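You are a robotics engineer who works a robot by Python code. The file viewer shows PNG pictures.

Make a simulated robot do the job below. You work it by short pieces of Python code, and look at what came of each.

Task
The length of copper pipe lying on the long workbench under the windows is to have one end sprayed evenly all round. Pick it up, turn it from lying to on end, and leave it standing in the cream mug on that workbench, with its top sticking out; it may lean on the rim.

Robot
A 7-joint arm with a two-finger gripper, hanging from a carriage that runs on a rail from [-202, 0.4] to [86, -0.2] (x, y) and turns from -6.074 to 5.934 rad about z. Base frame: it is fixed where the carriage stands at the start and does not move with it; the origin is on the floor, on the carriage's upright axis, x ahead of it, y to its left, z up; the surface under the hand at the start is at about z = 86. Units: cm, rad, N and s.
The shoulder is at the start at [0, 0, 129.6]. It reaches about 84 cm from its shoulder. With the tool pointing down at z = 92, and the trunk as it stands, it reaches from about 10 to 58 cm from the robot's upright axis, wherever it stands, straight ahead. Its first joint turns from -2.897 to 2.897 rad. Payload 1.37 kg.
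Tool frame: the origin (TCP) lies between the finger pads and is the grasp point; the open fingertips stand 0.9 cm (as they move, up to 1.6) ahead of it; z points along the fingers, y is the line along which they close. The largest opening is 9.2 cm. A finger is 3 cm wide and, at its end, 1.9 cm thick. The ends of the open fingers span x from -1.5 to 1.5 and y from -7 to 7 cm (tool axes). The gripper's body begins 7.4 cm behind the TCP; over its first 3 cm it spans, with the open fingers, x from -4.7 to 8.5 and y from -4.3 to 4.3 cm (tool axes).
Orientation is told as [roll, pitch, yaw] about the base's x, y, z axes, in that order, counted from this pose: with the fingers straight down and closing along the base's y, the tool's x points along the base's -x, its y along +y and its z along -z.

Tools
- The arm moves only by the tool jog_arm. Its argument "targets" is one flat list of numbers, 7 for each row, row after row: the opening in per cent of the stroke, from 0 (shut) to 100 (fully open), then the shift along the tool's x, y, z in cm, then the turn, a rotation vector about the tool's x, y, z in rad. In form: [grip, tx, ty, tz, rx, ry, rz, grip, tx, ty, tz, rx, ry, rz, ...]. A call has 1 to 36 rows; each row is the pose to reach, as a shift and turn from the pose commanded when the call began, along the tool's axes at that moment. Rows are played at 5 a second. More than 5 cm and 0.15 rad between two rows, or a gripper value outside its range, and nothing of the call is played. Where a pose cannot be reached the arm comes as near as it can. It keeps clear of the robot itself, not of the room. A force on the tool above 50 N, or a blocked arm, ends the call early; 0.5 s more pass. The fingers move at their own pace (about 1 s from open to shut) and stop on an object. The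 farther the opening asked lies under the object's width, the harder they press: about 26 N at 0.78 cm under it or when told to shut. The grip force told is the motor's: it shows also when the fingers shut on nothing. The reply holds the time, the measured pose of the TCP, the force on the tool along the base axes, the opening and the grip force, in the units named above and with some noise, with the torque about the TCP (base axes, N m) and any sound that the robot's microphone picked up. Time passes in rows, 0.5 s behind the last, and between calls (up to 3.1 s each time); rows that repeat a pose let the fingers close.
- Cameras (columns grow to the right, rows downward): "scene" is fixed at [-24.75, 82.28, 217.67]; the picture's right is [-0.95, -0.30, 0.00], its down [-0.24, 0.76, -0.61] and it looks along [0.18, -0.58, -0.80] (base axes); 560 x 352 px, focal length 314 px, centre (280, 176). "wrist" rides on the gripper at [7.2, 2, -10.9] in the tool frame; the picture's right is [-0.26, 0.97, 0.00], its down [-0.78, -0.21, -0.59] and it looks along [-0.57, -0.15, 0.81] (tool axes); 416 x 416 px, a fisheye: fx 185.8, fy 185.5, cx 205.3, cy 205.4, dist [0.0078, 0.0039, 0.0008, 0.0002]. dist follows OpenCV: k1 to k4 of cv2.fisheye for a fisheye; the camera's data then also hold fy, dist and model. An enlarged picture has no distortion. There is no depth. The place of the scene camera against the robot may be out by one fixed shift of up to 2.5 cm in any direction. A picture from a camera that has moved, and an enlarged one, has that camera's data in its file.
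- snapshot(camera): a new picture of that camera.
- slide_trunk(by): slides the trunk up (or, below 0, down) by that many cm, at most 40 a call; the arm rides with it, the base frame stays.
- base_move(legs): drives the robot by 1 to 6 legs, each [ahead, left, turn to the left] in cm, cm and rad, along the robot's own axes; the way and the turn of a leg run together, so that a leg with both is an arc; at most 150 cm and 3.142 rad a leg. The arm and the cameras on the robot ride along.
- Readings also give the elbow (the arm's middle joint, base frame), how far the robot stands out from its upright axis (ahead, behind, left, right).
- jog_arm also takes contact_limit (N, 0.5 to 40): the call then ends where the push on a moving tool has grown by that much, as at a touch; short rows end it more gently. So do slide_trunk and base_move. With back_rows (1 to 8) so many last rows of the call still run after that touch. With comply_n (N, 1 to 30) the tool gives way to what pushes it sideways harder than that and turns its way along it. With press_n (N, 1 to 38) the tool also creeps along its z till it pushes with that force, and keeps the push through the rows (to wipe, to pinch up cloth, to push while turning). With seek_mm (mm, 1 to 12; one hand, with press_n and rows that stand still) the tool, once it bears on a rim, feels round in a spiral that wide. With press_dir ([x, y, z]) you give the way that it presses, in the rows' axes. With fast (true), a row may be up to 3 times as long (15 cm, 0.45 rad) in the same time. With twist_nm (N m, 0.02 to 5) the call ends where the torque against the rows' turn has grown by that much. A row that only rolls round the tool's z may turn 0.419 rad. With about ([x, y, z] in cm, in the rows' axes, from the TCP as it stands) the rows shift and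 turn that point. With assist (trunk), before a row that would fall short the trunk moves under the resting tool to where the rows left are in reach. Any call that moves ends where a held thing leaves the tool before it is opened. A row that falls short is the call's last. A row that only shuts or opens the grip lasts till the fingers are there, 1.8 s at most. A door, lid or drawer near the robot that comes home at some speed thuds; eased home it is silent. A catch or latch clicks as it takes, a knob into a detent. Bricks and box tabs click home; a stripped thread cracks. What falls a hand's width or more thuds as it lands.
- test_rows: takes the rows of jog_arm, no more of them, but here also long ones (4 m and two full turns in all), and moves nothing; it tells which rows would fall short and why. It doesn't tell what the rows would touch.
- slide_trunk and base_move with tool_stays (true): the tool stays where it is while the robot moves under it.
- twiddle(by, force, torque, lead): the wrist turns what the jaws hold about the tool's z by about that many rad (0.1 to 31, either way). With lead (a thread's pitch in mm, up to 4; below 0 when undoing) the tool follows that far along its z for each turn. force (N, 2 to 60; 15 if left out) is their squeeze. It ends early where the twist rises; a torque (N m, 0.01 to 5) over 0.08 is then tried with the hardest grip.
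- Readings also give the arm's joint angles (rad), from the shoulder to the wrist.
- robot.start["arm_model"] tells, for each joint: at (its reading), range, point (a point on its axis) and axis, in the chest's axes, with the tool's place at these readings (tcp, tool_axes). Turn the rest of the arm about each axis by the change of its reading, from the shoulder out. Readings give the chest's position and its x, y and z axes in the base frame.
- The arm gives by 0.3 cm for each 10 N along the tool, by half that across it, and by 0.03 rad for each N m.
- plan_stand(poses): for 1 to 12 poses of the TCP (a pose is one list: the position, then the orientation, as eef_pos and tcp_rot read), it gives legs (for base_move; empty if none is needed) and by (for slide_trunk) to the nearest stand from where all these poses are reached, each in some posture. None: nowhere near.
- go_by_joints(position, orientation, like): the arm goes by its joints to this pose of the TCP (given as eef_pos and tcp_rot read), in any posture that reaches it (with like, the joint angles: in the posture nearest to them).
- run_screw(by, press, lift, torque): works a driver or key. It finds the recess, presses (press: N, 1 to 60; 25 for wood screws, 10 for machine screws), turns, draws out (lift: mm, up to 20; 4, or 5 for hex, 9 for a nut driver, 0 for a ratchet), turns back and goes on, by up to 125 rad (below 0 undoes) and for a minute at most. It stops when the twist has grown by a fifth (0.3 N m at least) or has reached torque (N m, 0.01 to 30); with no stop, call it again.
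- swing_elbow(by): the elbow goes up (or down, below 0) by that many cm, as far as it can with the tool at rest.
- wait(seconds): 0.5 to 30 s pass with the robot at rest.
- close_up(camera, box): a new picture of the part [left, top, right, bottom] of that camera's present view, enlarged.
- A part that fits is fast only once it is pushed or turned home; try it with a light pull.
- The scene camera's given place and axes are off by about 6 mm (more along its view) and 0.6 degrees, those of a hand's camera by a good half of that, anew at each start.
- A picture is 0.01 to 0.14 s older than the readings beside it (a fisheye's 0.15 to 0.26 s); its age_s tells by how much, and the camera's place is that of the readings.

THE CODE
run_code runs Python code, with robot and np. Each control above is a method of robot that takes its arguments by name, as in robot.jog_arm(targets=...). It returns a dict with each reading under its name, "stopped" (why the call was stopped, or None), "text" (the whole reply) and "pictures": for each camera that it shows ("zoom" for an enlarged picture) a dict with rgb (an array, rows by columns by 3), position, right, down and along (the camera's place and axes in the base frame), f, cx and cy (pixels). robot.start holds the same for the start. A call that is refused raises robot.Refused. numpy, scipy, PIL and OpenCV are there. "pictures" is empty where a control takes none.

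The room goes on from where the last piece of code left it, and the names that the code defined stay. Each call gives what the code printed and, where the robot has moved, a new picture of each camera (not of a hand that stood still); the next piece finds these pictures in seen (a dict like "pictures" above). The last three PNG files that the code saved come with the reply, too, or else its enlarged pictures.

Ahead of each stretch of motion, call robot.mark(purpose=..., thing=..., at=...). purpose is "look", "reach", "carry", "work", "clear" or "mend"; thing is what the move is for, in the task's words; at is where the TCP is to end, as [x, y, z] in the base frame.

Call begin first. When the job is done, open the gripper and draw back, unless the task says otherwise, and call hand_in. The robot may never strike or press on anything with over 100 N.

Request:
begin()

```text
The code runs in /workdir/runs/start0.
time_s: 0.0
eef_pos: [-32.31, -17.18, 99.92]
tcp_rot: [-0.002, 0.002, 0.001]
ft_force: [-0.2, -0.3, 0.1]
moment: [0.01, -0.02, -0.02]
width: 9.15
finger_force: 0.2
joint angles: [2.484, -0.499, 1.66, 0.852, 0.0, -2.011, -2.484]
elbow: [-6.38, -5.04, 112.76]
trunk travel left (down, up): [-49.5, 16.5]
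robot x, y, heading: [0.1, -0.02, -0.002]
stands out: [31.0, 42.1, 12.5, 27.1]
chest position: [0.02, -0.03, 129.62]
chest axes: [[1.0, 0.0, 0.0], [0.0, 1.0, 0.0], [0.0, 0.0, 1.0]]
at 0 s; pictures: scene, wrist
```

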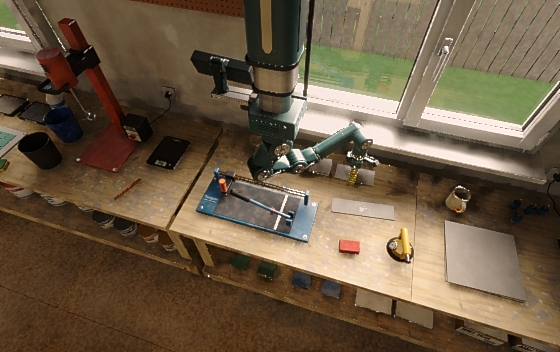

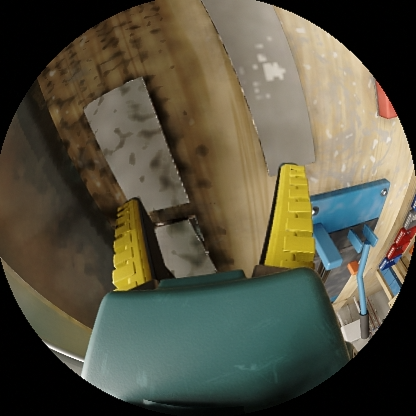

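```python
print({k:(v if k not in('pictures',) else None) for k,v in robot.start.items()})
for k,p in robot.start['pictures'].items():
    print(k,{a:b for a,b in p.items() if a!='rgb'})
a=robot.close_up(camera='scene',box=[90,160,170,215])
b=robot.close_up(camera='scene',box=[420,170,500,225])
c=robot.close_up(camera='scene',box=[0,0,280,176*2])
print(a['text'])
print({k:v for k,v in a['pictures']['zoom'].items() if k!='rgb'},a['pictures']['zoom']['rgb'].shape)
```

```text
{'stopped': None, 'text': 'time_s: 0.0\neef_pos: [-32.31, -17.18, 99.92]\ntcp_rot: [-0.002, 0.002, 0.001]\nft_force: [-0.2, -0.3, 0.1]\nmoment: [0.01, -0.02, -0.02]\nwidth: 9.15\nfinger_force: 0.2\njoint angles: [2.484, -0.499, 1.66, 0.852, 0.0, -2.011, -2.484]\nelbow: [-6.38, -5.04, 112.76]\ntrunk travel left (down, up): [-49.5, 16.5]\nrobot x, y, heading: [0.1, -0.02, -0.002]\nstands out: [31.0, 42.1, 12.5, 27.1]\nchest position: [0.02, -0.03, 129.62]\nchest axes: [[1.0, 0.0, 0.0], [0.0, 1.0, 0.0], [0.0, 0.0, 1.0]]', 'time_s': 0.0, 'eef_pos': [-32.31, -17.18, 99.92], 'tcp_rot': [-0.002, 0.002, 0.001], 'ft_force': [-0.2, -0.3, 0.1], 'moment': [0.01, -0.02, -0.02], 'width': 9.15, 'finger_force': 0.2, 'joint angles': [2.484, -0.499, 1.66, 0.852, 0.0, -2.011, -2.484], 'elbow': [-6.38, -5.04, 112.76], 'trunk travel left (down, up)': [-49.5, 16.5], 'robot x, y, heading': [0.1, -0.02, -0.002], 'stands out': [31.0, 42.1, 12.5, 27.1], 'chest position': [0.02, -0.03, 129.62], 'chest axes': [[1.0, 0.0, 0.0], [0.0, 1.0, 0.0], [0.0, 0.0, 1.0]], 'pictures': None, 'arm_model': {'at': [2.48395, -0.49951, 1.65998, 0.85155, -0.0007, -2.0101, -2.48413], 'range': [[-2.86234, 2.86234], [-1.15192, 2.16421], [-0.45379, 1.65806], [0.03491, 2.56563], [-2.86234, 2.86234], [-2.00713, 2.00713], [-3.00197, 3.00197]], 'point':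 [[0.0, 0.0, 9.83], [0.0, 0.0, 0.0], [5.91, 4.56, -13.68], [-6.51, -5.03, -16.68], [-14.37, -11.09, -15.87], [-32.23, -17.26, -7.41], [-32.24, -17.27, -14.41]], 'axis': [[0.0, 0.0, -1.0], [-0.6112, 0.7914, 0.0], [-0.6112, 0.7914, 0.0], [-0.6112, 0.7914, 0.0], [-0.7157, -0.5527, 0.427], [-0.611, 0.7916, 0.0006], [-0.0019, -0.0007, -1.0]], 'slides': [False, False, False, False, False, False, False], 'tcp': [-32.27, -17.28, -29.71], 'tool_axes': [[-1.0, 0.0, 0.0019], [0.0, 1.0, -0.0007], [-0.0019, -0.0007, -1.0]]}}
scene {'position': array([-24.75,  82.28, 217.67]), 'right': array([-0.9535, -0.3015,  0.    ]), 'down': array([-0.2399,  0.7587, -0.6057]), 'along': array([ 0.1826, -0.5775, -0.7957]), 'f': 314.3, 'cx': 280.0, 'cy': 176.0, 'age_s': 0.021}
wrist {'position': array([-39.39, -15.37, 110.82]), 'right': array([ 0.2631,  0.9648, -0.0018]), 'down': array([ 0.7813, -0.212 ,  0.5871]), 'along': array([ 0.566 , -0.1559, -0.8095]), 'f': 185.8, 'cx': 205.3, 'cy': 205.4, 'fy': 185.5, 'dist': array([0.0078, 0.0039, 0.0008, 0.0002]), 'model': 'fisheye', 'age_s': 0.231}
6.40 times; it has an f, cx and cy of its own
{'position': array([-24.75,  82.28, 217.67]), 'right': array([-0.9535, -0.3015,  0.    ]), 'down': array([-0.2399,  0.7587, -0.6057]), 'along': array([ 0.1826, -0.5775, -0.7957]), 'f': 2011.3, 'cx': 1240.0, 'cy': 102.4, 'age_s': 0.021} (352, 560, 3)
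at 0 s; pictures: 002_zoom.png, 003_zoom.png, 004_zoom.png
```

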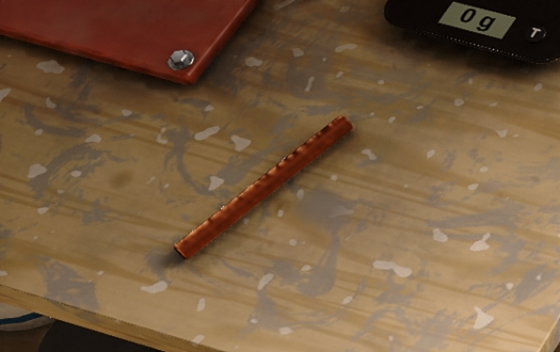

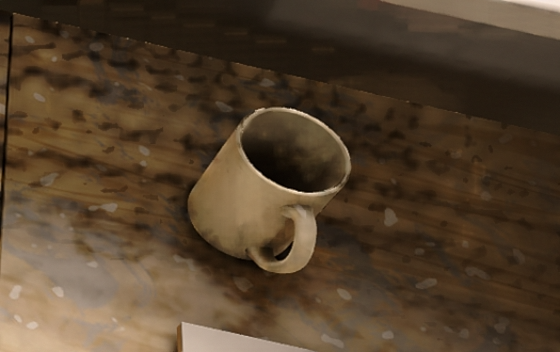

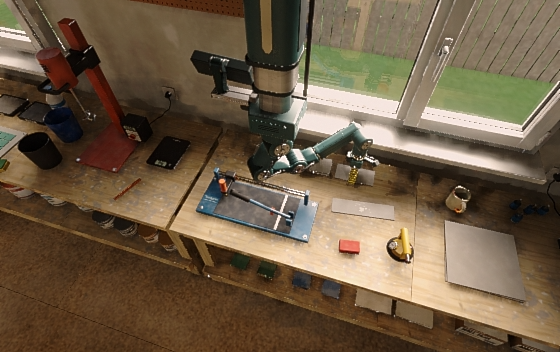

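```python
import cv2
from PIL import Image
def ray(p,u,v):
    if p.get('model')=='fisheye':
        K=np.array([[p['f'],0,p['cx']],[0,p['fy'],p['cy']],[0,0,1]])
        x,y=cv2.fisheye.undistortPoints(np.array([[[u,v]]],float),K,np.array(p['dist'],float))[0,0]
    else:
        x=(u-p['cx'])/p['f'];y=(v-p['cy'])/p['f']
    d=np.array(p['along'])+x*np.array(p['right'])+y*np.array(p['down'])
    return np.array(p['position'],float),d/np.linalg.norm(d)
def onz(p,u,v,z):
    o,d=ray(p,u,v);return o+d*(z-o[2])/d[2]
def proj(p,X):
    d=np.array(X,float)-np.array(p['position'])
    c=np.array([d@p['right'],d@p['down'],d@p['along']])
    if p.get('model')=='fisheye':
        r=np.hypot(c[0],c[1]);th=np.arctan2(r,c[2]);k=p['dist']
        td=th*(1+k[0]*th**2+k[1]*th**4+k[2]*th**6+k[3]*th**8)
        return np.array([p['cx']+p['f']*td*c[0]/r,p['cy']+p['fy']*td*c[1]/r])
    return np.array([p['cx']+p['f']*c[0]/c[2],p['cy']+p['f']*c[1]/c[2]])
np.set_printoptions(precision=3,suppress=True)
A=a['pictures']['zoom'];B=b['pictures']['zoom'];S=robot.start['pictures']['scene']
e1=onz(A,180,252,86.8);e2=onz(A,346,123,86.8);print(e1,e2,np.linalg.norm(e1-e2))
for z in (94,95,96,97):
    print(z,[onz(B,u,v,z) for u,v in [(240,131),(351,170),(276,107),(312,194),(295,150)]])
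print([onz(B,u,v,86) for u,v in [(188,205),(205,240),(240,259)]])
for name,u,v in [('bench front',170,229),('bench back',223,131),('front r',414,302),('back r',420,173),('drill base',76,162),('',117,171),('',137,142),('scale',147,162),('',172,169),('',190,141),('',166,136),('plate',444,220),('',514,237),('',526,302),('',446,281)]:
    print(name,onz(S,u,v,86))
z1=robot.close_up(camera='scene',box=[0,10,240,230])
z2=robot.close_up(camera='scene',box=[170,30,420,250])
z3=robot.close_up(camera='scene',box=[360,100,560,310])
```

```text
[79.116 25.905 86.8  ] [73.816 11.172 86.8  ] 15.657925489520359
94 [array([-78.149, -24.223,  94.   ]), array([-85.877, -23.011,  94.   ]), array([-80.773, -27.355,  94.   ]), array([-83.059, -19.921,  94.   ]), array([-82.007, -23.649,  94.   ])]
95 [array([-77.717, -23.362,  95.   ]), array([-85.383, -22.16 ,  95.   ]), array([-80.32 , -26.468,  95.   ]), array([-82.588, -19.094,  95.   ]), array([-81.544, -22.792,  95.   ])]
96 [array([-77.285, -22.501,  96.   ]), array([-84.889, -21.308,  96.   ]), array([-79.867, -25.582,  96.   ]), array([-82.116, -18.268,  96.   ]), array([-81.081, -21.936,  96.   ])]
97 [array([-76.854, -21.639,  97.   ]), array([-84.395, -20.457,  97.   ]), array([-79.414, -24.695,  97.   ]), array([-81.645, -17.442,  97.   ]), array([-80.618, -21.079,  97.   ])]
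[array([-77.642, -22.567,  86.   ]), array([-78.872, -19.638,  86.   ]), array([-81.393, -18.668,  86.   ])]
bench front [45.035 31.826 86.   ]
bench back [ 47.656 -34.991  86.   ]
front r [-65.333  31.326  86.   ]
back r [-64.727 -37.575  86.   ]
drill base [114.362  11.094  86.   ]
 [89.307  9.715 86.   ]
 [ 91.087 -11.922  86.   ]
scale [77.468 -0.572 86.   ]
 [62.039 -0.336 86.   ]
 [ 62.46 -21.8   86.  ]
 [ 77.67  -21.189  86.   ]
plate [-76.867 -11.723  86.   ]
 [-107.486  -12.115   86.   ]
 [-108.412   17.705   86.   ]
 [-77.672  18.523  86.   ]
at 0 s; pictures: 005_zoom.png, 006_zoom.png, 007_zoom.png
```

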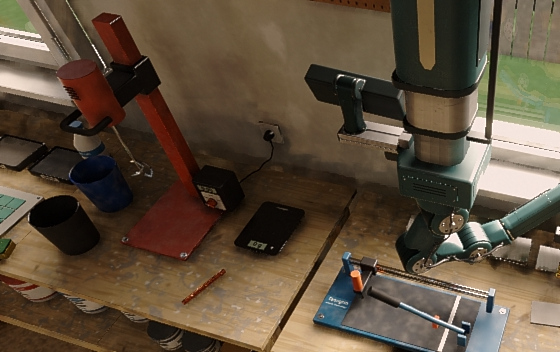

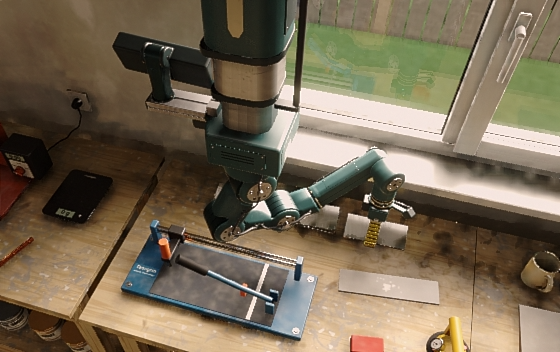

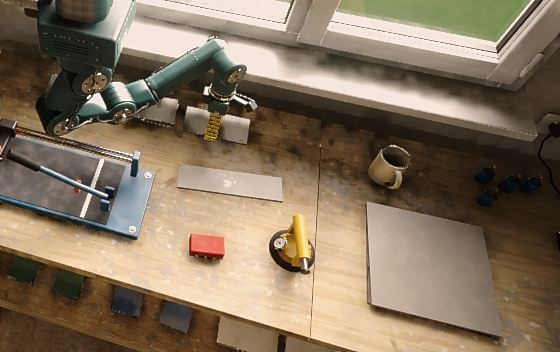

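```python
W=robot.start['pictures']['wrist']
Image.fromarray(W['rgb']).resize((1040,1040),Image.LANCZOS).save('w.png')
z1=robot.close_up(camera='scene',box=[170,60,310,150])
z2=robot.close_up(camera='scene',box=[440,130,560,215])
Image.fromarray(z1['pictures']['zoom']['rgb']).resize((1120,704),Image.LANCZOS).save('z1.png')
Image.fromarray(z2['pictures']['zoom']['rgb']).resize((1120,704),Image.LANCZOS).save('z2.png')
```

```text
at 0 s; pictures: w.png, z1.png, z2.png
```

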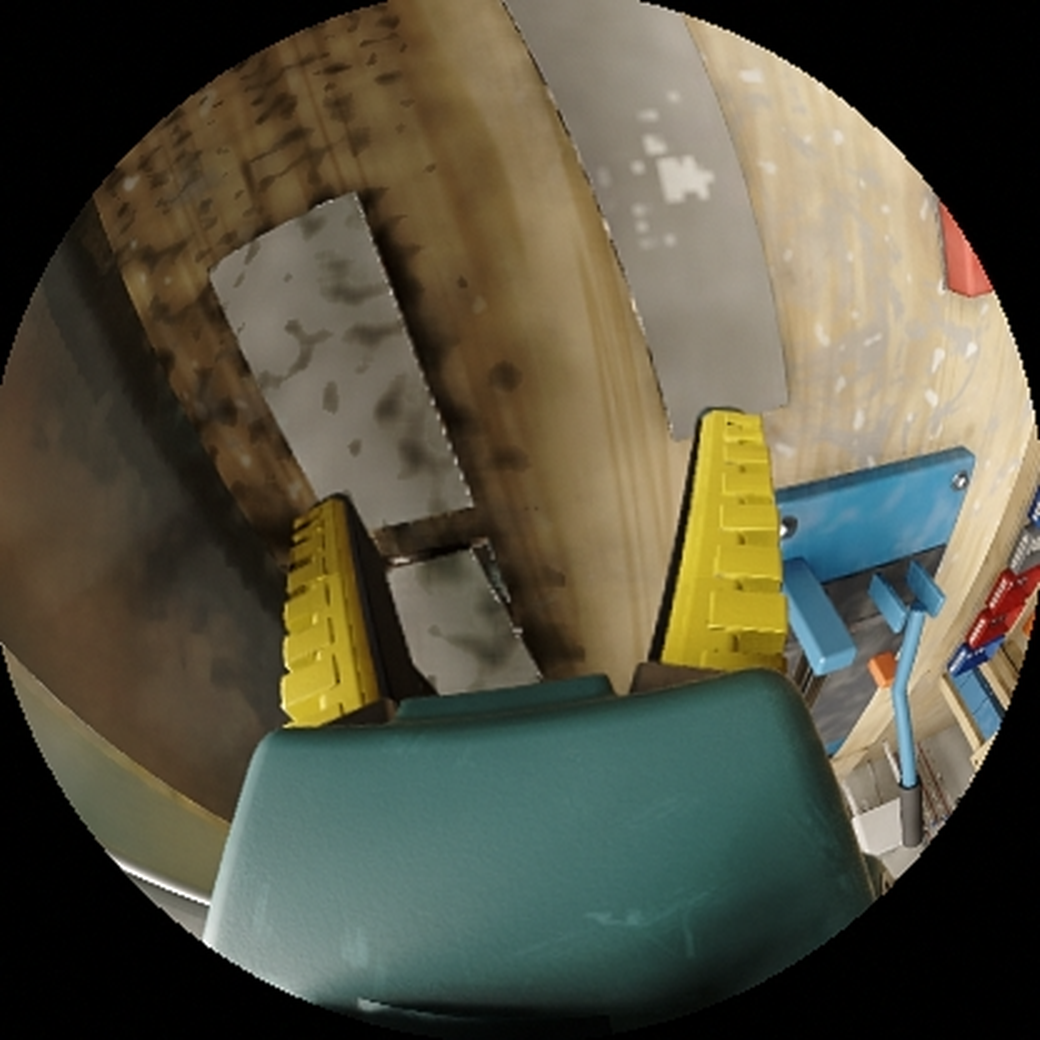

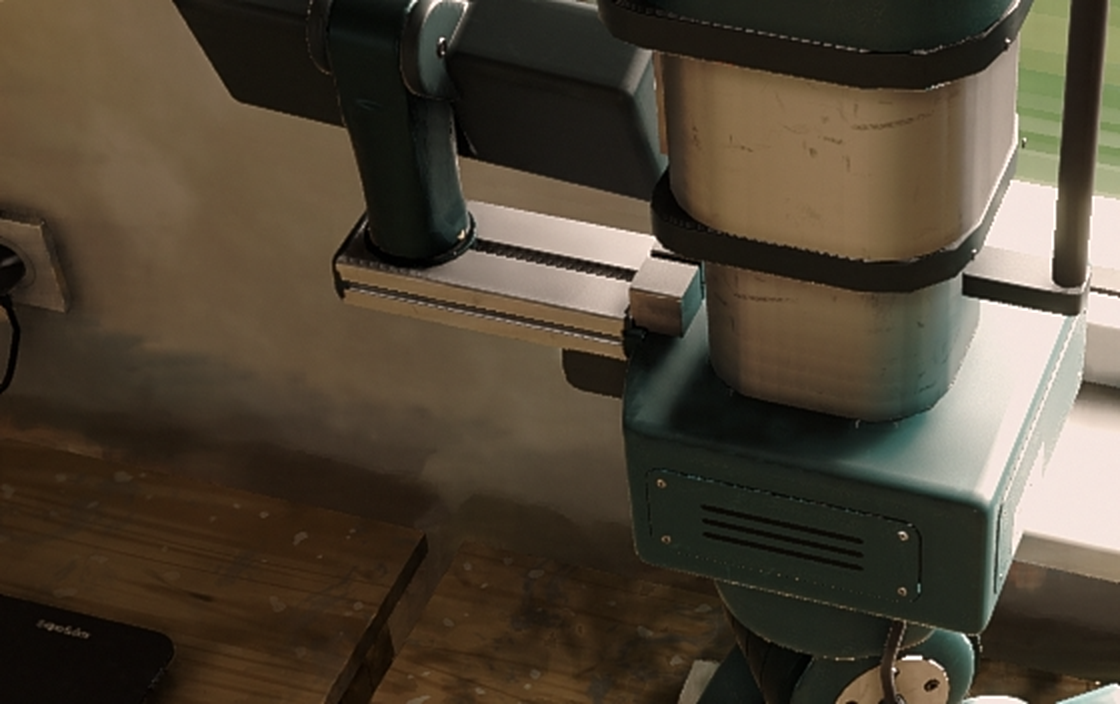

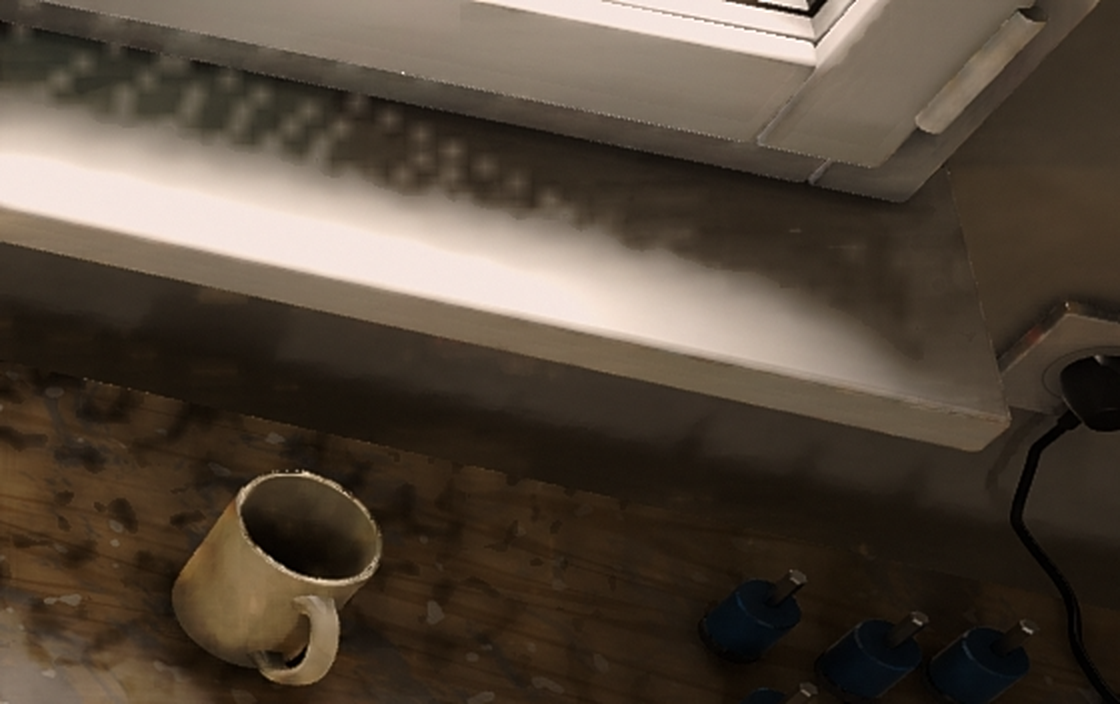

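```python
Z1=z1['pictures']['zoom'];Z2=z2['pictures']['zoom']
def yz(r1,r2):
    (o1,d1),(o2,d2)=r1,r2
    t=np.linalg.solve(np.array([d1[1:],-d2[1:]]).T,o2[1:]-o1[1:]);return (o1+t[0]*d1)[1:]
print('sill low',yz(ray(W,100/2.5,735/2.5),ray(Z2,0,120)))
print('sill top',yz(ray(W,160/2.5,882/2.5),ray(Z2,0,103.5)))
print('bench back',yz(ray(W,150/2.5,340/2.5),ray(Z2,0,182)))
print('left bench back corner',onz(Z1,425/2,535/2,86),onz(Z1,0,437/2,86),'mid',onz(Z1,462/2,540/2,86),onz(Z1,630/2,578/2,86))
from scipy.spatial.transform import Rotation as Rot, Slerp
from scipy.optimize import least_squares
M=robot.start['arm_model']
q0=np.array(M['at']);rng=np.array(M['range']);PT=np.array(M['point']);AX=np.array(M['axis']);AX/=np.linalg.norm(AX,axis=1)[:,None]
def fk(q):
    R=np.eye(3);t=np.zeros(3);pts=[]
    for i in range(7):
        pts.append(R@PT[i]+t)
        Ri=Rot.from_rotvec(AX[i]*(q[i]-q0[i])).as_matrix()
        t=t+R@(PT[i]-Ri@PT[i]);R=R@Ri
    return R@np.array(M['tcp'])+t,R@np.array(M['tool_axes']).T,np.array(pts)
print(fk(np.zeros(7)))
R0=np.diag([-1.,1,-1])
def rpy2R(r): return Rot.from_euler('xyz',r).as_matrix()@R0
def R2rpy(R): return Rot.from_matrix(R@R0).as_euler('xyz')
z1=robot.close_up(camera='scene',box=[140,195,220,250])
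z2=robot.close_up(camera='scene',box=[20,10,180,120])
z3=robot.close_up(camera='scene',box=[230,110,400,215])
for i,z in enumerate((z1,z2,z3)): Image.fromarray(z['pictures']['zoom']['rgb']).resize((1120,704),Image.LANCZOS).save(f'y{i}.png')
```

```text
sill low [-26.339 108.277]
sill top [-26.312 110.763]
bench back [ -9.71  116.702]
left bench back corner [ 48.692 -36.965  86.   ] [ 85.083 -36.963  86.   ] mid [ 45.793 -37.316  86.   ] [ 32.177 -37.385  86.   ]
(array([  0.001,  -6.033, -82.595]), array([[-1., -0.,  0.],
       [-0.,  1., -0.],
       [-0., -0., -1.]]), array([[  0.   ,   0.   ,   9.83 ],
       [  0.   ,   0.   ,   0.   ],
       [  0.   ,   0.003, -15.584],
       [  3.509,   0.002, -31.17 ],
       [  0.003,  -0.006, -40.49 ],
       [  0.001,  -6.04 , -60.295],
       [  0.002,  -6.034, -67.295]]))
at 0 s; pictures: y0.png, y1.png, y2.png
```

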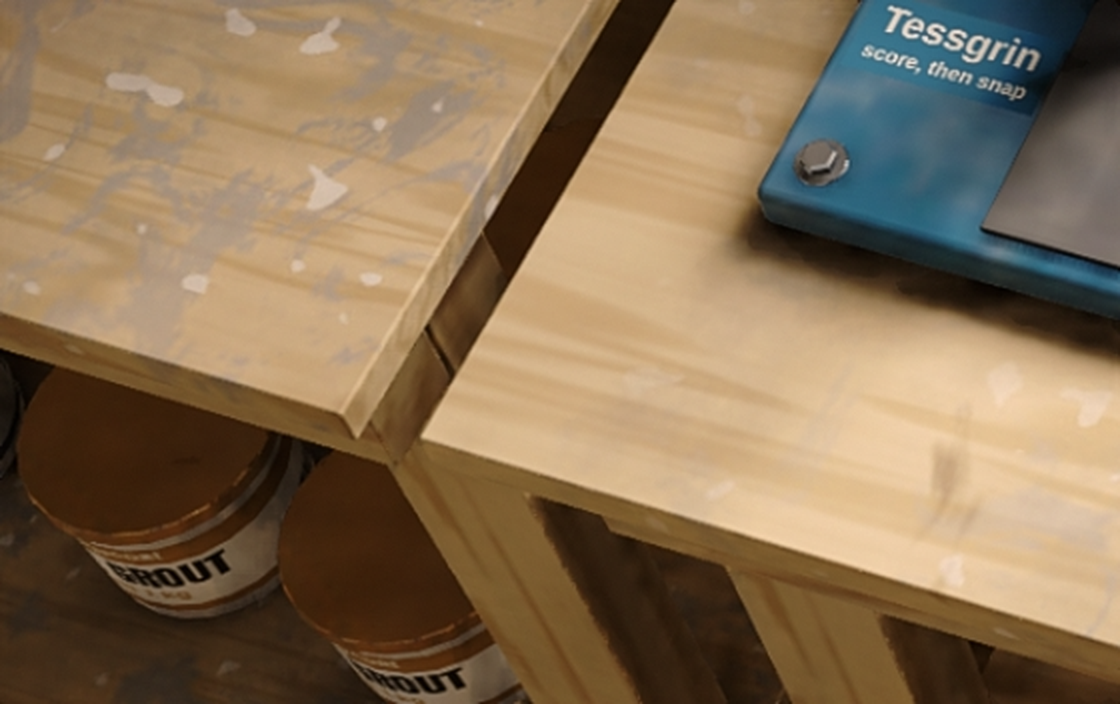

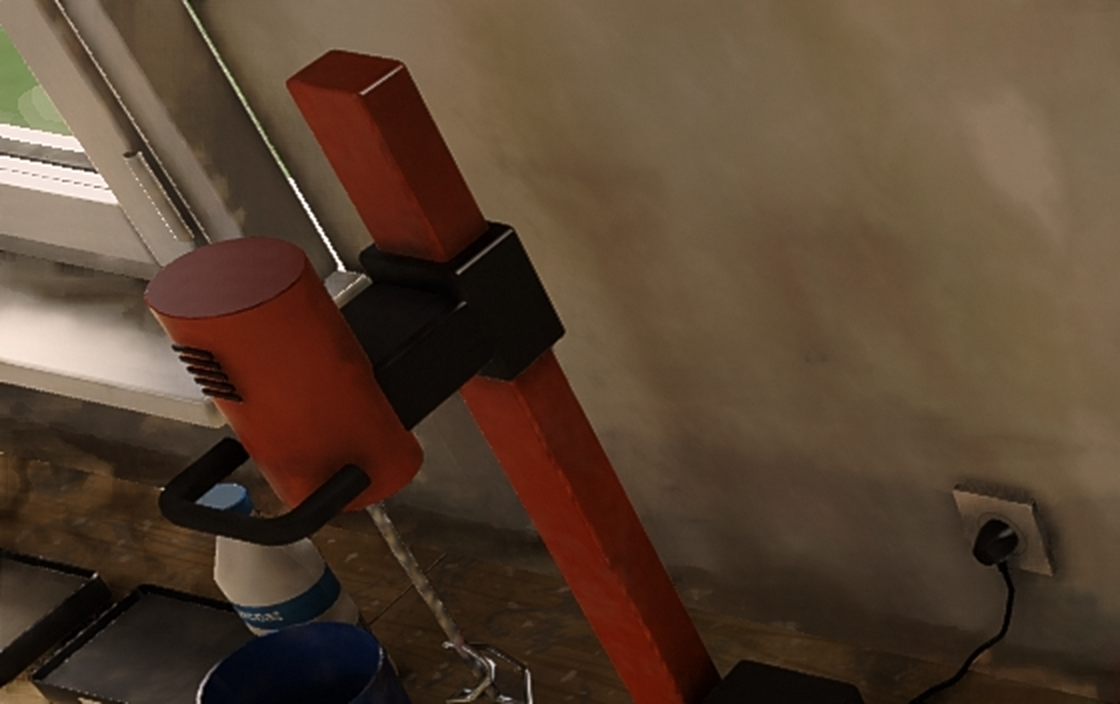

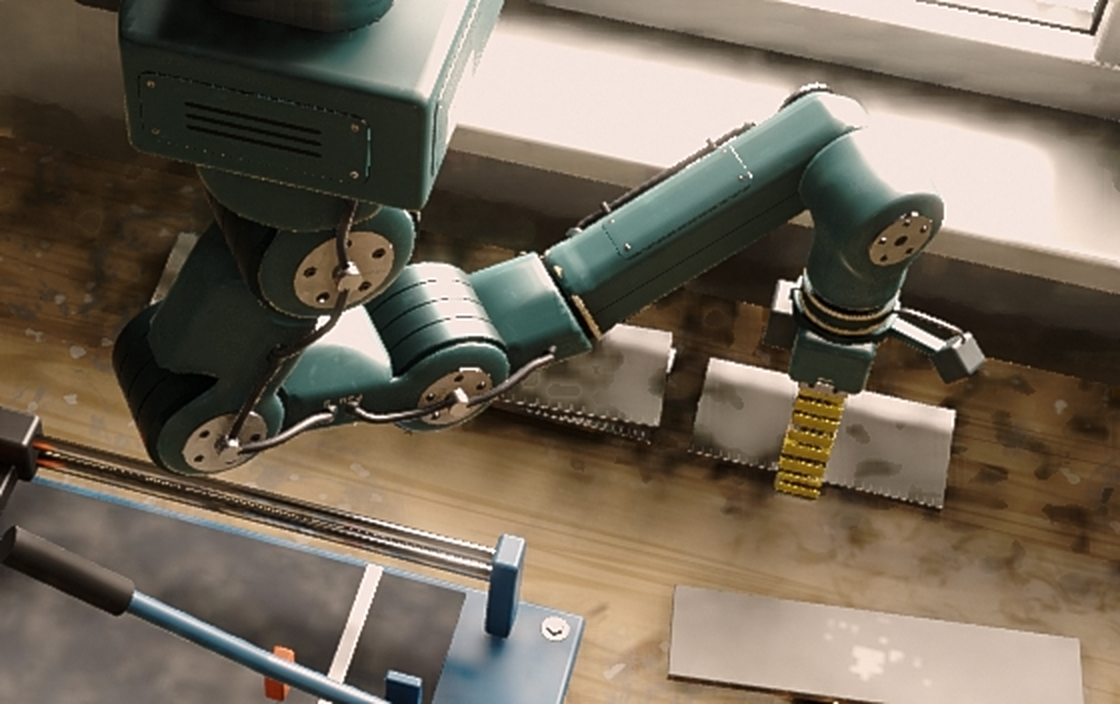

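```python
Z3=z3['pictures']['zoom']
for (wu,wv),(su,sv),z in [((208,268),(955,408),86.7),((357,192),(941,507),86.7),((472,505),(695,451),86.7),((787,527),(555,628),88),((673,440),(675,586),86.7),((788,405),(669,675),86.7)]:
    pw=onz(W,wu/2.5-.3,wv/2.5-.3,z);ps=onz(Z3,su/2,sv/2,z);print(pw,ps,pw-ps)
for X in ([-32.31-1.5,-17.18+7,99.0],[-32.31+1.5,-17.18+7,99.0],[-39.39,-15.37,110.82]):
    print(X,proj(Z3,X)*2)
tcp,R,pts=fk(q0);ch=np.array([0.02,-0.03,129.62])
for i in (1,2,3,5):
    print(i,[ (proj(Z3,pts[i]+ch+AX[i]*s)*2).round() for s in (0,3,4,5)])
Y0=z1['pictures']['zoom']
print(onz(Y0,342/2,415/2,86),onz(Y0,0,312/2,86),onz(Y0,421/2,437/2,86),onz(Y0,1120/2,632/2,86))
```

```text
[-43.525 -32.094  86.7  ] [-41.693 -31.137  86.7  ] [-1.832 -0.957 -0.   ]
[-43.482 -22.309  86.7  ] [-41.899 -20.949  86.7  ] [-1.583 -1.36  -0.   ]
[-23.923 -22.395  86.7  ] [-22.607 -20.557  86.7  ] [-1.316 -1.838 -0.   ]
[-17.364  -1.607  88.   ] [-16.053  -0.338  88.   ] [-1.31 -1.27  0.  ]
[-25.343  -9.367  86.7  ] [-23.713  -7.525  86.7  ] [-1.63  -1.842 -0.   ]
[-26.15   -1.479  86.7  ] [-24.888   0.256  86.7  ] [-1.262 -1.735 -0.   ]
[-33.81, -10.18, 99.0] [846.627 496.278]
[-30.810000000000002, -10.18, 99.0] [804.329 485.915]
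[-39.39, -15.37, 110.82] [977.063 353.614]
1 [array([350., 186.]), array([368., 221.]), array([374., 232.]), array([380., 244.])]
2 [array([238., 366.]), array([253., 401.]), array([258., 413.]), array([264., 425.])]
3 [array([464., 332.]), array([482., 365.]), array([488., 376.]), array([494., 387.])]
5 [array([911., 191.]), array([935., 224.]), array([944., 235.]), array([952., 246.])]
[48.593 32.09  86.   ] [62.945 32.135 86.   ] [45.385 32.016 86.   ] [17.991 31.391 86.   ]
at 0 s; pictures: none, as the robot has not moved
```

```python
OFF=np.array([-1.7,-1.4,0])
def height(p,base_uv,top_uv,z0=86):
    b=onz(p,*base_uv,z0);o,d=ray(p,*top_uv);t=(b[:2]-o[:2])@d[:2]/(d[:2]@d[:2]);return b+OFF,o+t*d+OFF
print('post',height(Z3,(250,317),(255,272),88))
print('mixer column',height(S,(120,130),(69,27),87))
def ik(p,R,qs,w=0.3):
    def f(q):
        t,Rq,_=fk(q);return np.r_[t-p,30*Rot.from_matrix(Rq@R.T).as_rotvec(),w*(q-qs)]
    r=least_squares(f,np.clip(qs,rng[:,0]+1e-3,rng[:,1]-1e-3),bounds=(rng[:,0],rng[:,1]));return r.x,np.linalg.norm(r.fun[:6])
from scipy.interpolate import CubicSpline
def spline(P,n,ease=True):
    P=np.array(P,float);s=np.r_[0,np.cumsum(np.linalg.norm(np.diff(P,axis=0),axis=1))];s/=s[-1]
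    u=np.arange(1,n+1)/n
    if ease: u=0.45*u+0.55*(3*u**2-2*u**3)
    return CubicSpline(s,P,bc_type='natural')(u),u
def Rtool(yaw,pitch=0): return rpy2R([0,0,yaw])@Rot.from_rotvec([0,pitch,0]).as_matrix()
print(Rtool(np.pi/2,np.pi/2))
sh=np.array([42,0,144.6])
P,u=spline([[9.7,-17.2,114.9],[28,-17,111],[44,-15,108],[61,-5,104],[73,12,99]],28)
q=q0.copy()
for p,s in zip(P,u):
    q,e=ik(p-sh,Rtool(1.225*s),q);pts=fk(q)[2]+sh;print(p,q,round(e,2),pts[2].round(),pts[3].round())
q,e=ik(np.array([73,12,87.7])-sh,Rtool(1.225),q);print('grasp',q,e)
P,u=spline([[73,12,87.7],[72.8,11.5,96],[70,4,109],[64,-8,118]],18)
for p,s in zip(P,u):
    k=max(0,(s-.15)/.85)
    q,e=ik(p-sh,Rtool(1.225+k*.346,k*np.pi/2),q);pts=fk(q)[2]+sh;print(p,q,round(e,2),pts[3].round(),pts[5].round())
sh=np.array([-105,0,144.6])
for p,pi in [([-83,-15,115],90),([-83,-22,111],90),([-83,-23,105],85),([-83,-27,99.5],73),([-83,-14,105],73)]:
    q,e=ik(np.array(p)-sh,Rtool(np.pi/2,np.radians(pi)),q);pts=fk(q)[2]+sh;print(p,q,round(e,2),pts[3].round(),pts[5].round())
```

```text
post (array([-14.023,  -0.014,  88.   ]), array([-13.948,  -0.003,  99.668]))
mixer column (array([103.491, -18.004,  87.   ]), array([101.999, -19.906, 147.913]))
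[[-0. -1. -0.]
 [-0.  0. -1.]
 [ 1.  0. -0.]]
[ 11.054 -17.2   114.6  ] [ 2.463 -0.57   1.658  0.925 -0.002 -2.007 -2.485] 0.32 [ 49.   5. 131.] [ 37.  -4. 127.]
[ 12.7   -17.2   114.235] [ 2.431 -0.654  1.658  1.012 -0.002 -2.007 -2.481] 0.44 [ 49.   6. 132.] [ 38.  -4. 127.]
[ 14.616 -17.197 113.813] [ 2.392 -0.749  1.658  1.108 -0.002 -2.007 -2.474] 0.45 [ 50.   7. 133.] [ 39.  -3. 126.]
[ 16.78  -17.189 113.339] [ 2.343 -0.85   1.658  1.206 -0.002 -2.007 -2.46 ] 0.31 [ 50.   8. 134.] [ 41.  -1. 126.]
[ 19.172 -17.173 112.821] [ 2.284 -0.955  1.658  1.304 -0.    -2.007 -2.439] 0.01 [ 50.  10. 136.] [ 42.  -0. 126.]
[ 21.77  -17.143 112.269] [ 2.209 -1.062  1.638  1.417 -0.    -1.993 -2.407] 0.0 [ 50.  11. 137.] [ 43.   2. 126.]
[ 24.555 -17.093 111.691] [ 2.117 -1.152  1.59   1.542 -0.    -1.98  -2.36 ] 0.0 [ 49.  12. 138.] [ 44.   4. 126.]
[ 27.506 -17.016 111.097] [ 2.003 -1.152  1.445  1.711 -0.    -2.004 -2.294] 0.0 [ 48.  13. 138.] [ 45.   6. 124.]
[ 30.602 -16.898 110.499] [ 1.864 -1.152  1.305  1.858 -0.001 -2.007 -2.205] 0.21 [ 46.  14. 138.] [ 44.   8. 123.]
[ 33.811 -16.702 109.898] [ 1.696 -1.152  1.18   1.984 -0.001 -2.007 -2.09 ] 0.21 [ 44.  14. 138.] [ 43.  10. 123.]
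[ 37.096 -16.373 109.292] [ 1.501 -1.152  1.078  2.081  0.    -2.007 -1.948] 0.0 [ 41.  14. 138.] [ 41.  12. 122.]
[ 40.418 -15.851 108.678] [ 1.282 -1.152  0.99   2.152  0.    -1.99  -1.783] 0.0 [ 38.  14. 138.] [ 38.  13. 122.]
[ 43.735 -15.075 108.051] [ 1.048 -1.152  0.928  2.193  0.    -1.969 -1.604] 0.0 [ 35.  12. 138.] [ 35.  12. 122.]
[ 47.004 -13.996 107.407] [ 0.81  -1.152  0.895  2.203  0.    -1.946 -1.422] 0.0 [ 32.  10. 138.] [ 32.  11. 122.]
[ 50.178 -12.624 106.745] [ 0.583 -1.142  0.886  2.184  0.    -1.928 -1.252] 0.0 [ 30.   8. 138.] [ 30.   8. 122.]
[ 53.209 -10.992 106.069] [ 0.381 -1.112  0.884  2.147  0.    -1.919 -1.105] 0.0 [ 29.   5. 138.] [ 29.   5. 122.]
[ 56.052  -9.141 105.382] [ 0.209 -1.066  0.889  2.095  0.    -1.917 -0.987] 0.0 [ 29.   3. 137.] [ 29.   3. 121.]
[ 58.671  -7.117 104.687] [ 0.064 -1.009  0.894  2.032 -0.    -1.917 -0.896] 0.0 [ 29.   1. 136.] [ 31.   1. 120.]
[ 61.035  -4.965 103.989] [-0.057 -0.945  0.897  1.964 -0.    -1.916 -0.827] 0.0 [ 29.  -1. 135.] [ 32.  -1. 120.]
[ 63.132  -2.738 103.294] [-0.158 -0.878  0.898  1.893 -0.    -1.913 -0.776] 0.0 [ 30.  -2. 135.] [ 34.  -1. 119.]
[ 64.986  -0.49  102.613] [-0.244 -0.81   0.895  1.822 -0.    -1.907 -0.738] 0.0 [ 31.  -3. 134.] [ 36.  -2. 119.]
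[ 66.627   1.728 101.955] [-0.317 -0.741  0.888  1.751 -0.    -1.899 -0.71 ] 0.0 [ 32.  -3. 133.] [ 37.  -1. 118.]
[ 68.081   3.867 101.33 ] [-0.378 -0.673  0.879  1.682 -0.    -1.888 -0.692] 0.0 [ 33.  -4. 132.] [ 39.  -1. 118.]
[ 69.367   5.882 100.747] [-0.429 -0.607  0.867  1.616 -0.    -1.876 -0.68 ] 0.0 [ 34.  -4. 132.] [ 41.  -1. 118.]
[ 70.497   7.735 100.216] [-0.471 -0.545  0.854  1.554 -0.    -1.863 -0.673] 0.0 [ 35.  -4. 131.] [ 42.   0. 117.]
[71.48   9.391 99.743] [-0.505 -0.487  0.839  1.497 -0.    -1.849 -0.671] 0.0 [ 36.  -4. 131.] [ 43.   1. 117.]
[72.315 10.821 99.335] [-0.531 -0.435  0.825  1.446 -0.    -1.836 -0.671] 0.0 [ 36.  -3. 130.] [ 44.   1. 117.]
[73. 12. 99.] [-0.552 -0.392  0.812  1.404 -0.    -1.824 -0.673] 0.0 [ 37.  -3. 130.] [ 45.   2. 117.]
grasp [-0.552 -0.278  0.597  1.168 -0.    -1.488 -0.673] 0.002516744577201551
[72.997 12.011 88.903] [-0.552 -0.296  0.622  1.199 -0.    -1.525 -0.673] 0.0 [ 45.   2. 116.] [ 73.  12. 111.]
[72.987 12.008 90.466] [-0.552 -0.319  0.653  1.238 -0.    -1.572 -0.673] 0.0 [ 45.   2. 116.] [ 73.  12. 113.]
[72.959 11.95  92.336] [-0.551 -0.343  0.69   1.282 -0.    -1.628 -0.674] 0.0 [ 45.   2. 116.] [ 73.  12. 115.]
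[72.889 11.76  94.452] [-0.563 -0.348  0.727  1.306 -0.023 -1.713 -0.673] 0.0 [ 45.   2. 117.] [ 73.  13. 117.]
[72.743 11.329 96.746] [-0.599 -0.312  0.757  1.281 -0.092 -1.841 -0.677] 0.0 [ 46.   3. 117.] [ 74.  14. 119.]
[72.491 10.568 99.146] [-0.631 -0.276  0.784  1.25  -0.172 -1.964 -0.701] 0.0 [ 47.   4. 118.] [ 74.  16. 121.]
[ 72.119   9.471 101.578] [-0.659 -0.358  1.051  1.013 -0.256 -2.007 -0.725] 0.01 [ 48.   4. 120.] [ 74.  18. 122.]
[ 71.62    8.071 103.969] [-0.682 -0.453  1.363  0.698 -0.339 -2.007 -0.738] 0.01 [ 48.   5. 124.] [ 74.  19. 123.]
[ 70.998   6.425 106.251] [-0.701 -0.508  1.599  0.417 -0.423 -2.007 -0.748] 0.0 [ 48.   5. 127.] [ 74.  20. 124.]
[ 70.262   4.612 108.359] [-0.703 -0.507  1.658  0.277 -0.528 -2.007 -0.781] 1.41 [ 48.   5. 128.] [ 73.  20. 123.]
[ 69.429   2.719 110.247] [-0.691 -0.519  1.658  0.226 -0.647 -2.007 -0.829] 3.06 [ 48.   5. 128.] [ 73.  19. 122.]
[ 68.532   0.812 111.909] [-0.669 -0.598  1.658  0.268 -0.777 -2.007 -0.895] 4.29 [ 47.   4. 127.] [ 72.  18. 121.]
[ 67.612  -1.054 113.364] [-0.641 -0.726  1.658  0.383 -0.915 -2.007 -0.978] 4.98 [ 45.   3. 126.] [ 70.  17. 120.]
[ 66.712  -2.825 114.633] [-0.613 -0.844  1.658  0.486 -1.043 -2.007 -1.05 ] 5.13 [ 44.   1. 126.] [ 69.  15. 120.]
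[ 65.869  -4.451 115.729] [-0.586 -0.938  1.658  0.56  -1.154 -2.007 -1.102] 4.88 [ 42.   0. 126.] [ 67.  14. 120.]
[ 65.118  -5.884 116.659] [-0.562 -1.012  1.658  0.608 -1.248 -2.007 -1.134] 4.42 [ 41.  -1. 126.] [ 66.  13. 119.]
[ 64.486  -7.08  117.419] [-0.542 -1.07   1.658  0.639 -1.324 -2.007 -1.151] 3.9 [ 40.  -1. 126.] [ 65.  12. 118.]
[ 64.  -8. 118.] [-0.525 -1.112  1.658  0.657 -1.38  -2.007 -1.159] 3.43 [ 40.  -1. 126.] [ 64.  12. 118.]
[-83, -15, 115] [-0.364 -1.14   1.606  0.645 -1.403 -1.896 -1.083] 0.0 [-109.   -1.  126.] [-83.   7. 115.]
[-83, -22, 111] [-0.017 -1.073  1.51   0.566 -1.562 -1.585 -1.003] 0.0 [-109.   -0.  125.] [-83.   0. 111.]
[-83, -23, 105] [ 0.02  -0.931  1.383  0.46  -1.514 -1.502 -0.914] 0.0 [-108.    0.  123.] [-83.  -1. 107.]
[-83, -27, 99.5] [ 0.225 -0.865  1.341  0.421 -1.469 -1.214 -0.949] 0.0 [-107.    0.  122.] [-83.  -6. 106.]
[-83, -14, 105] [-0.443 -1.034  1.505  0.583 -1.084 -1.784 -0.933] 0.01 [-108.   -1.  124.] [-83.   7. 112.]
at 0 s; pictures: none, as the robot has not moved
```

```python
def show(r):
    print({k:r.get(k) for k in ('stopped','time_s','eef_pos','tcp_rot','ft_force','moment','width','finger_force','joint angles','robot x, y, heading','chest position','stands out')})
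    extra=[l for l in r['text'].split('\n') if l.split(':')[0] not in ('time_s','eef_pos','tcp_rot','ft_force','moment','width','finger_force','joint angles','robot x, y, heading','chest position','stands out','elbow','chest axes','trunk travel left (down, up)')]
    if extra: print(extra)
def rows(p0,Rc,poses):
    out=[]
    for g,p,R in poses:
        out+= [float(g)]+list(map(float,Rc.T@(np.array(p)-p0)))+list(map(float,Rot.from_matrix(Rc.T@R).as_rotvec()))
    return out
robot.mark(purpose='reach',thing='copper pipe',at=[73,12,87.7])
r=robot.slide_trunk(by=15);show(r)
if not r['stopped']:
    r=robot.base_move(legs=[[42,0,0]]);show(r)
p0=np.array(r['eef_pos']);Rc=rpy2R(r['tcp_rot'])
P,u=spline([p0,[28,-16.3,109],[44,-15,105.5],[61,-5,102.5],[73,12,98]],26)
poses=[(100-55*s,p,Rtool(1.225*s)) for p,s in zip(P,u)]
T=rows(p0,Rc,poses);print(robot.test_rows(targets=T)['text'])
```

```text
{'stopped': None, 'time_s': 2.5, 'eef_pos': [-32.29, -17.31, 114.78], 'tcp_rot': [-0.002, 0.002, 0.001], 'ft_force': [-0.2, 0.3, 1.0], 'moment': [-0.02, -0.01, 0.01], 'width': 9.15, 'finger_force': 0.1, 'joint angles': [2.485, -0.501, 1.674, 0.84, 0.0, -2.011, -2.485], 'robot x, y, heading': [0.1, -0.02, -0.002], 'chest position': [0.03, -0.01, 144.44], 'stands out': [31.0, 42.2, 12.5, 27.1]}
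{'stopped': None, 'time_s': 4.9, 'eef_pos': [9.89, -17.22, 115.0], 'tcp_rot': [-0.002, 0.003, -0.001], 'ft_force': [1.4, 0.8, -0.1], 'moment': [-0.01, 0.04, -0.05], 'width': 9.15, 'finger_force': 0.1, 'joint angles': [2.484, -0.503, 1.674, 0.841, -0.002, -2.011, -2.485], 'robot x, y, heading': [42.21, 0.18, 0.002], 'chest position': [42.09, -0.02, 144.37], 'stands out': [31.0, 42.1, 12.5, 27.1]}
every row is in reach
at 5 s; pictures: scene, wrist
```

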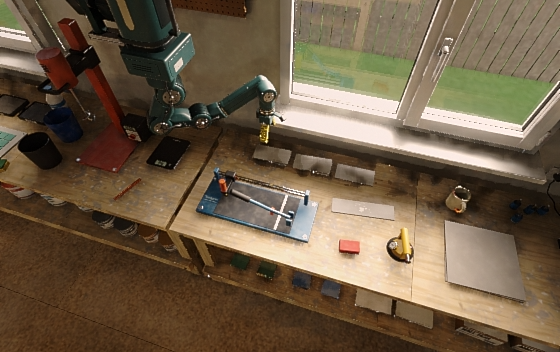

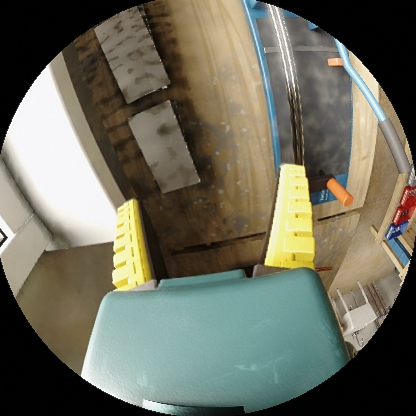

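```python
W1=seen['wrist'];S1=seen['scene']
def tri(rs):
    Aa=np.zeros((3,3));bb=np.zeros(3)
    for o,d in rs:
        Mx=np.eye(3)-np.outer(d,d);Aa+=Mx;bb+=Mx@o
    X=np.linalg.solve(Aa,bb);return X,[round(float(np.linalg.norm(np.cross(X-o,d))),2) for o,d in rs]
def sray(p,u,v):
    o,d=ray(p,u,v);return o+OFF,d
Image.fromarray(W1['rgb']).resize((1248,1248),Image.LANCZOS).save('w.png')
z=robot.close_up(camera='scene',box=[185,135,345,245]);Z4=z['pictures']['zoom']
Image.fromarray(Z4['rgb']).resize((1120,704),Image.LANCZOS).save('z.png')
```

```text
at 5 s; pictures: w.png, z.png
```

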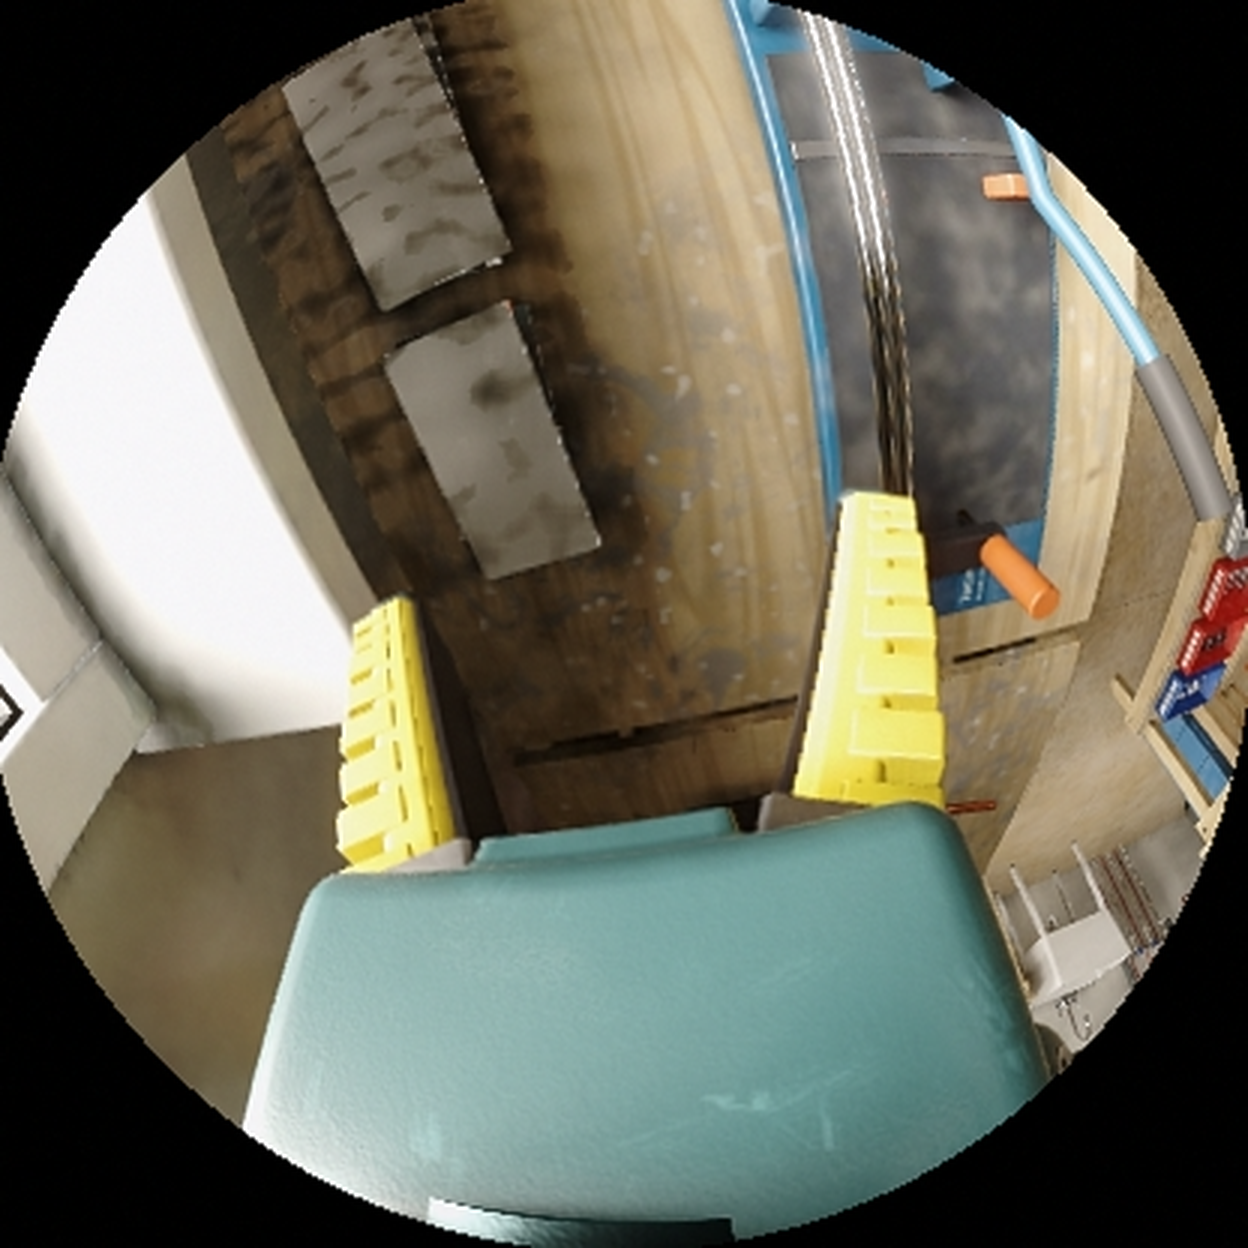

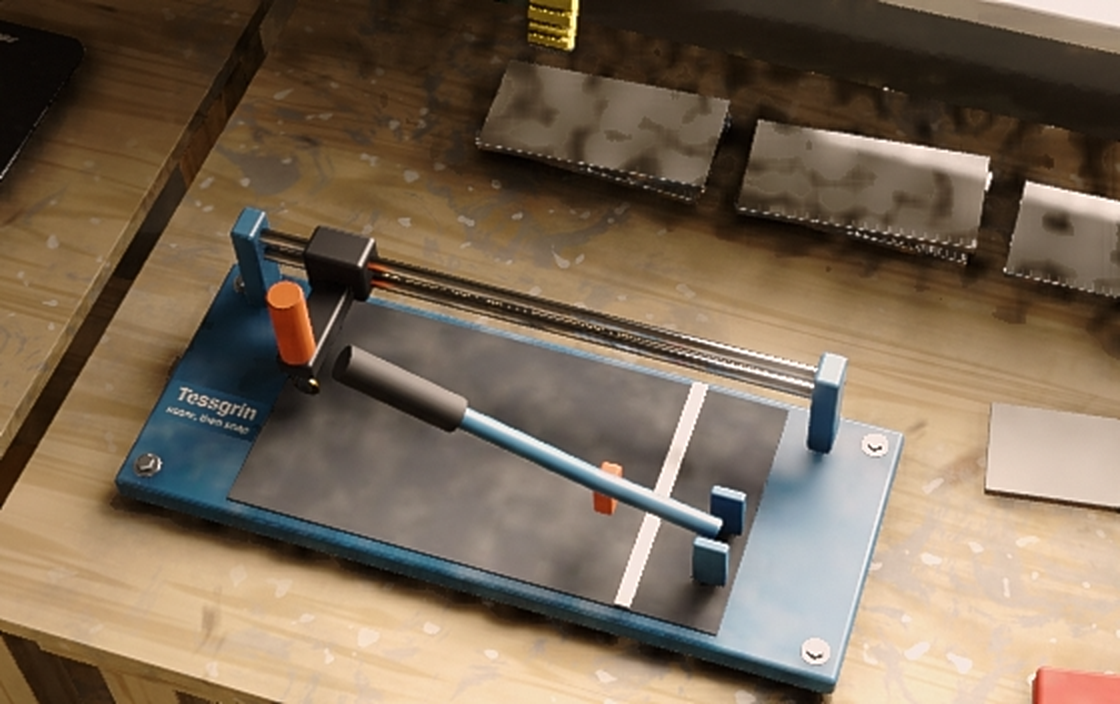

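```python
w1=lambda u,v: ray(W1,u/3-.33,v/3-.33)
print('lever end',tri([w1(1215,515),sray(Z4,343/2,364/2)]))
print('orange top',tri([w1(1044,600),sray(Z4,285/2,295/2)]))
print('tile',tri([w1(600,545),sray(Z4,476/2,143/2)]),tri([w1(385,357),sray(Z4,729/2,100/2)]))
print('pipe end',tri([w1(995,805),sray(A,180,252)]))
print('sill top',yz(ray(W,160/2.5,882/2.5),w1(235,435)),yz(w1(235,435),sray(Z2,0,103.5)))
print('sill low',yz(ray(W,100/2.5,735/2.5),w1(280,410)),yz(w1(280,410),sray(Z2,0,120)))
```

```text
lever end (array([ 16.798,  14.867, 107.304]), [0.62, 0.62])
orange top (array([ 25.177,   7.066, 101.381]), [0.42, 0.42])
tile (array([ 22.678, -22.267,  86.335]), [0.34, 0.34]) (array([  3.23 , -33.107,  86.436]), [0.32, 0.32])
pipe end (array([78.579, 23.751, 86.404]), [0.77, 0.77])
sill top [-28.055 110.754] [-29.77  108.737]
sill low [-28.032 107.884] [-27.789 108.227]
at 5 s; pictures: none, as the robot has not moved
```

```python
r=robot.jog_arm(targets=T);show(r)
cmd_p,cmd_R=poses[-1][1],poses[-1][2]
W2=robot.snapshot(camera='wrist')['pictures']['wrist']
Image.fromarray(W2['rgb']).resize((1248,1248),Image.LANCZOS).save('w.png')
```

```text
{'stopped': None, 'time_s': 10.6, 'eef_pos': [72.86, 11.99, 97.77], 'tcp_rot': [0.001, -0.005, 1.222], 'ft_force': [0.9, 0.2, -1.2], 'moment': [0.02, 0.01, 0.01], 'width': 4.29, 'finger_force': 2.3, 'joint angles': [-0.557, -0.419, 0.836, 1.374, 0.003, -1.785, -0.667], 'robot x, y, heading': [42.21, 0.19, 0.002], 'chest position': [42.06, -0.02, 144.37], 'stands out': [35.4, 13.4, 21.8, 10.9]}
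["joints allow a turn about the tool's z of: [3.665, -2.269]"]
at 11 s; pictures: scene, wrist, w.png
```

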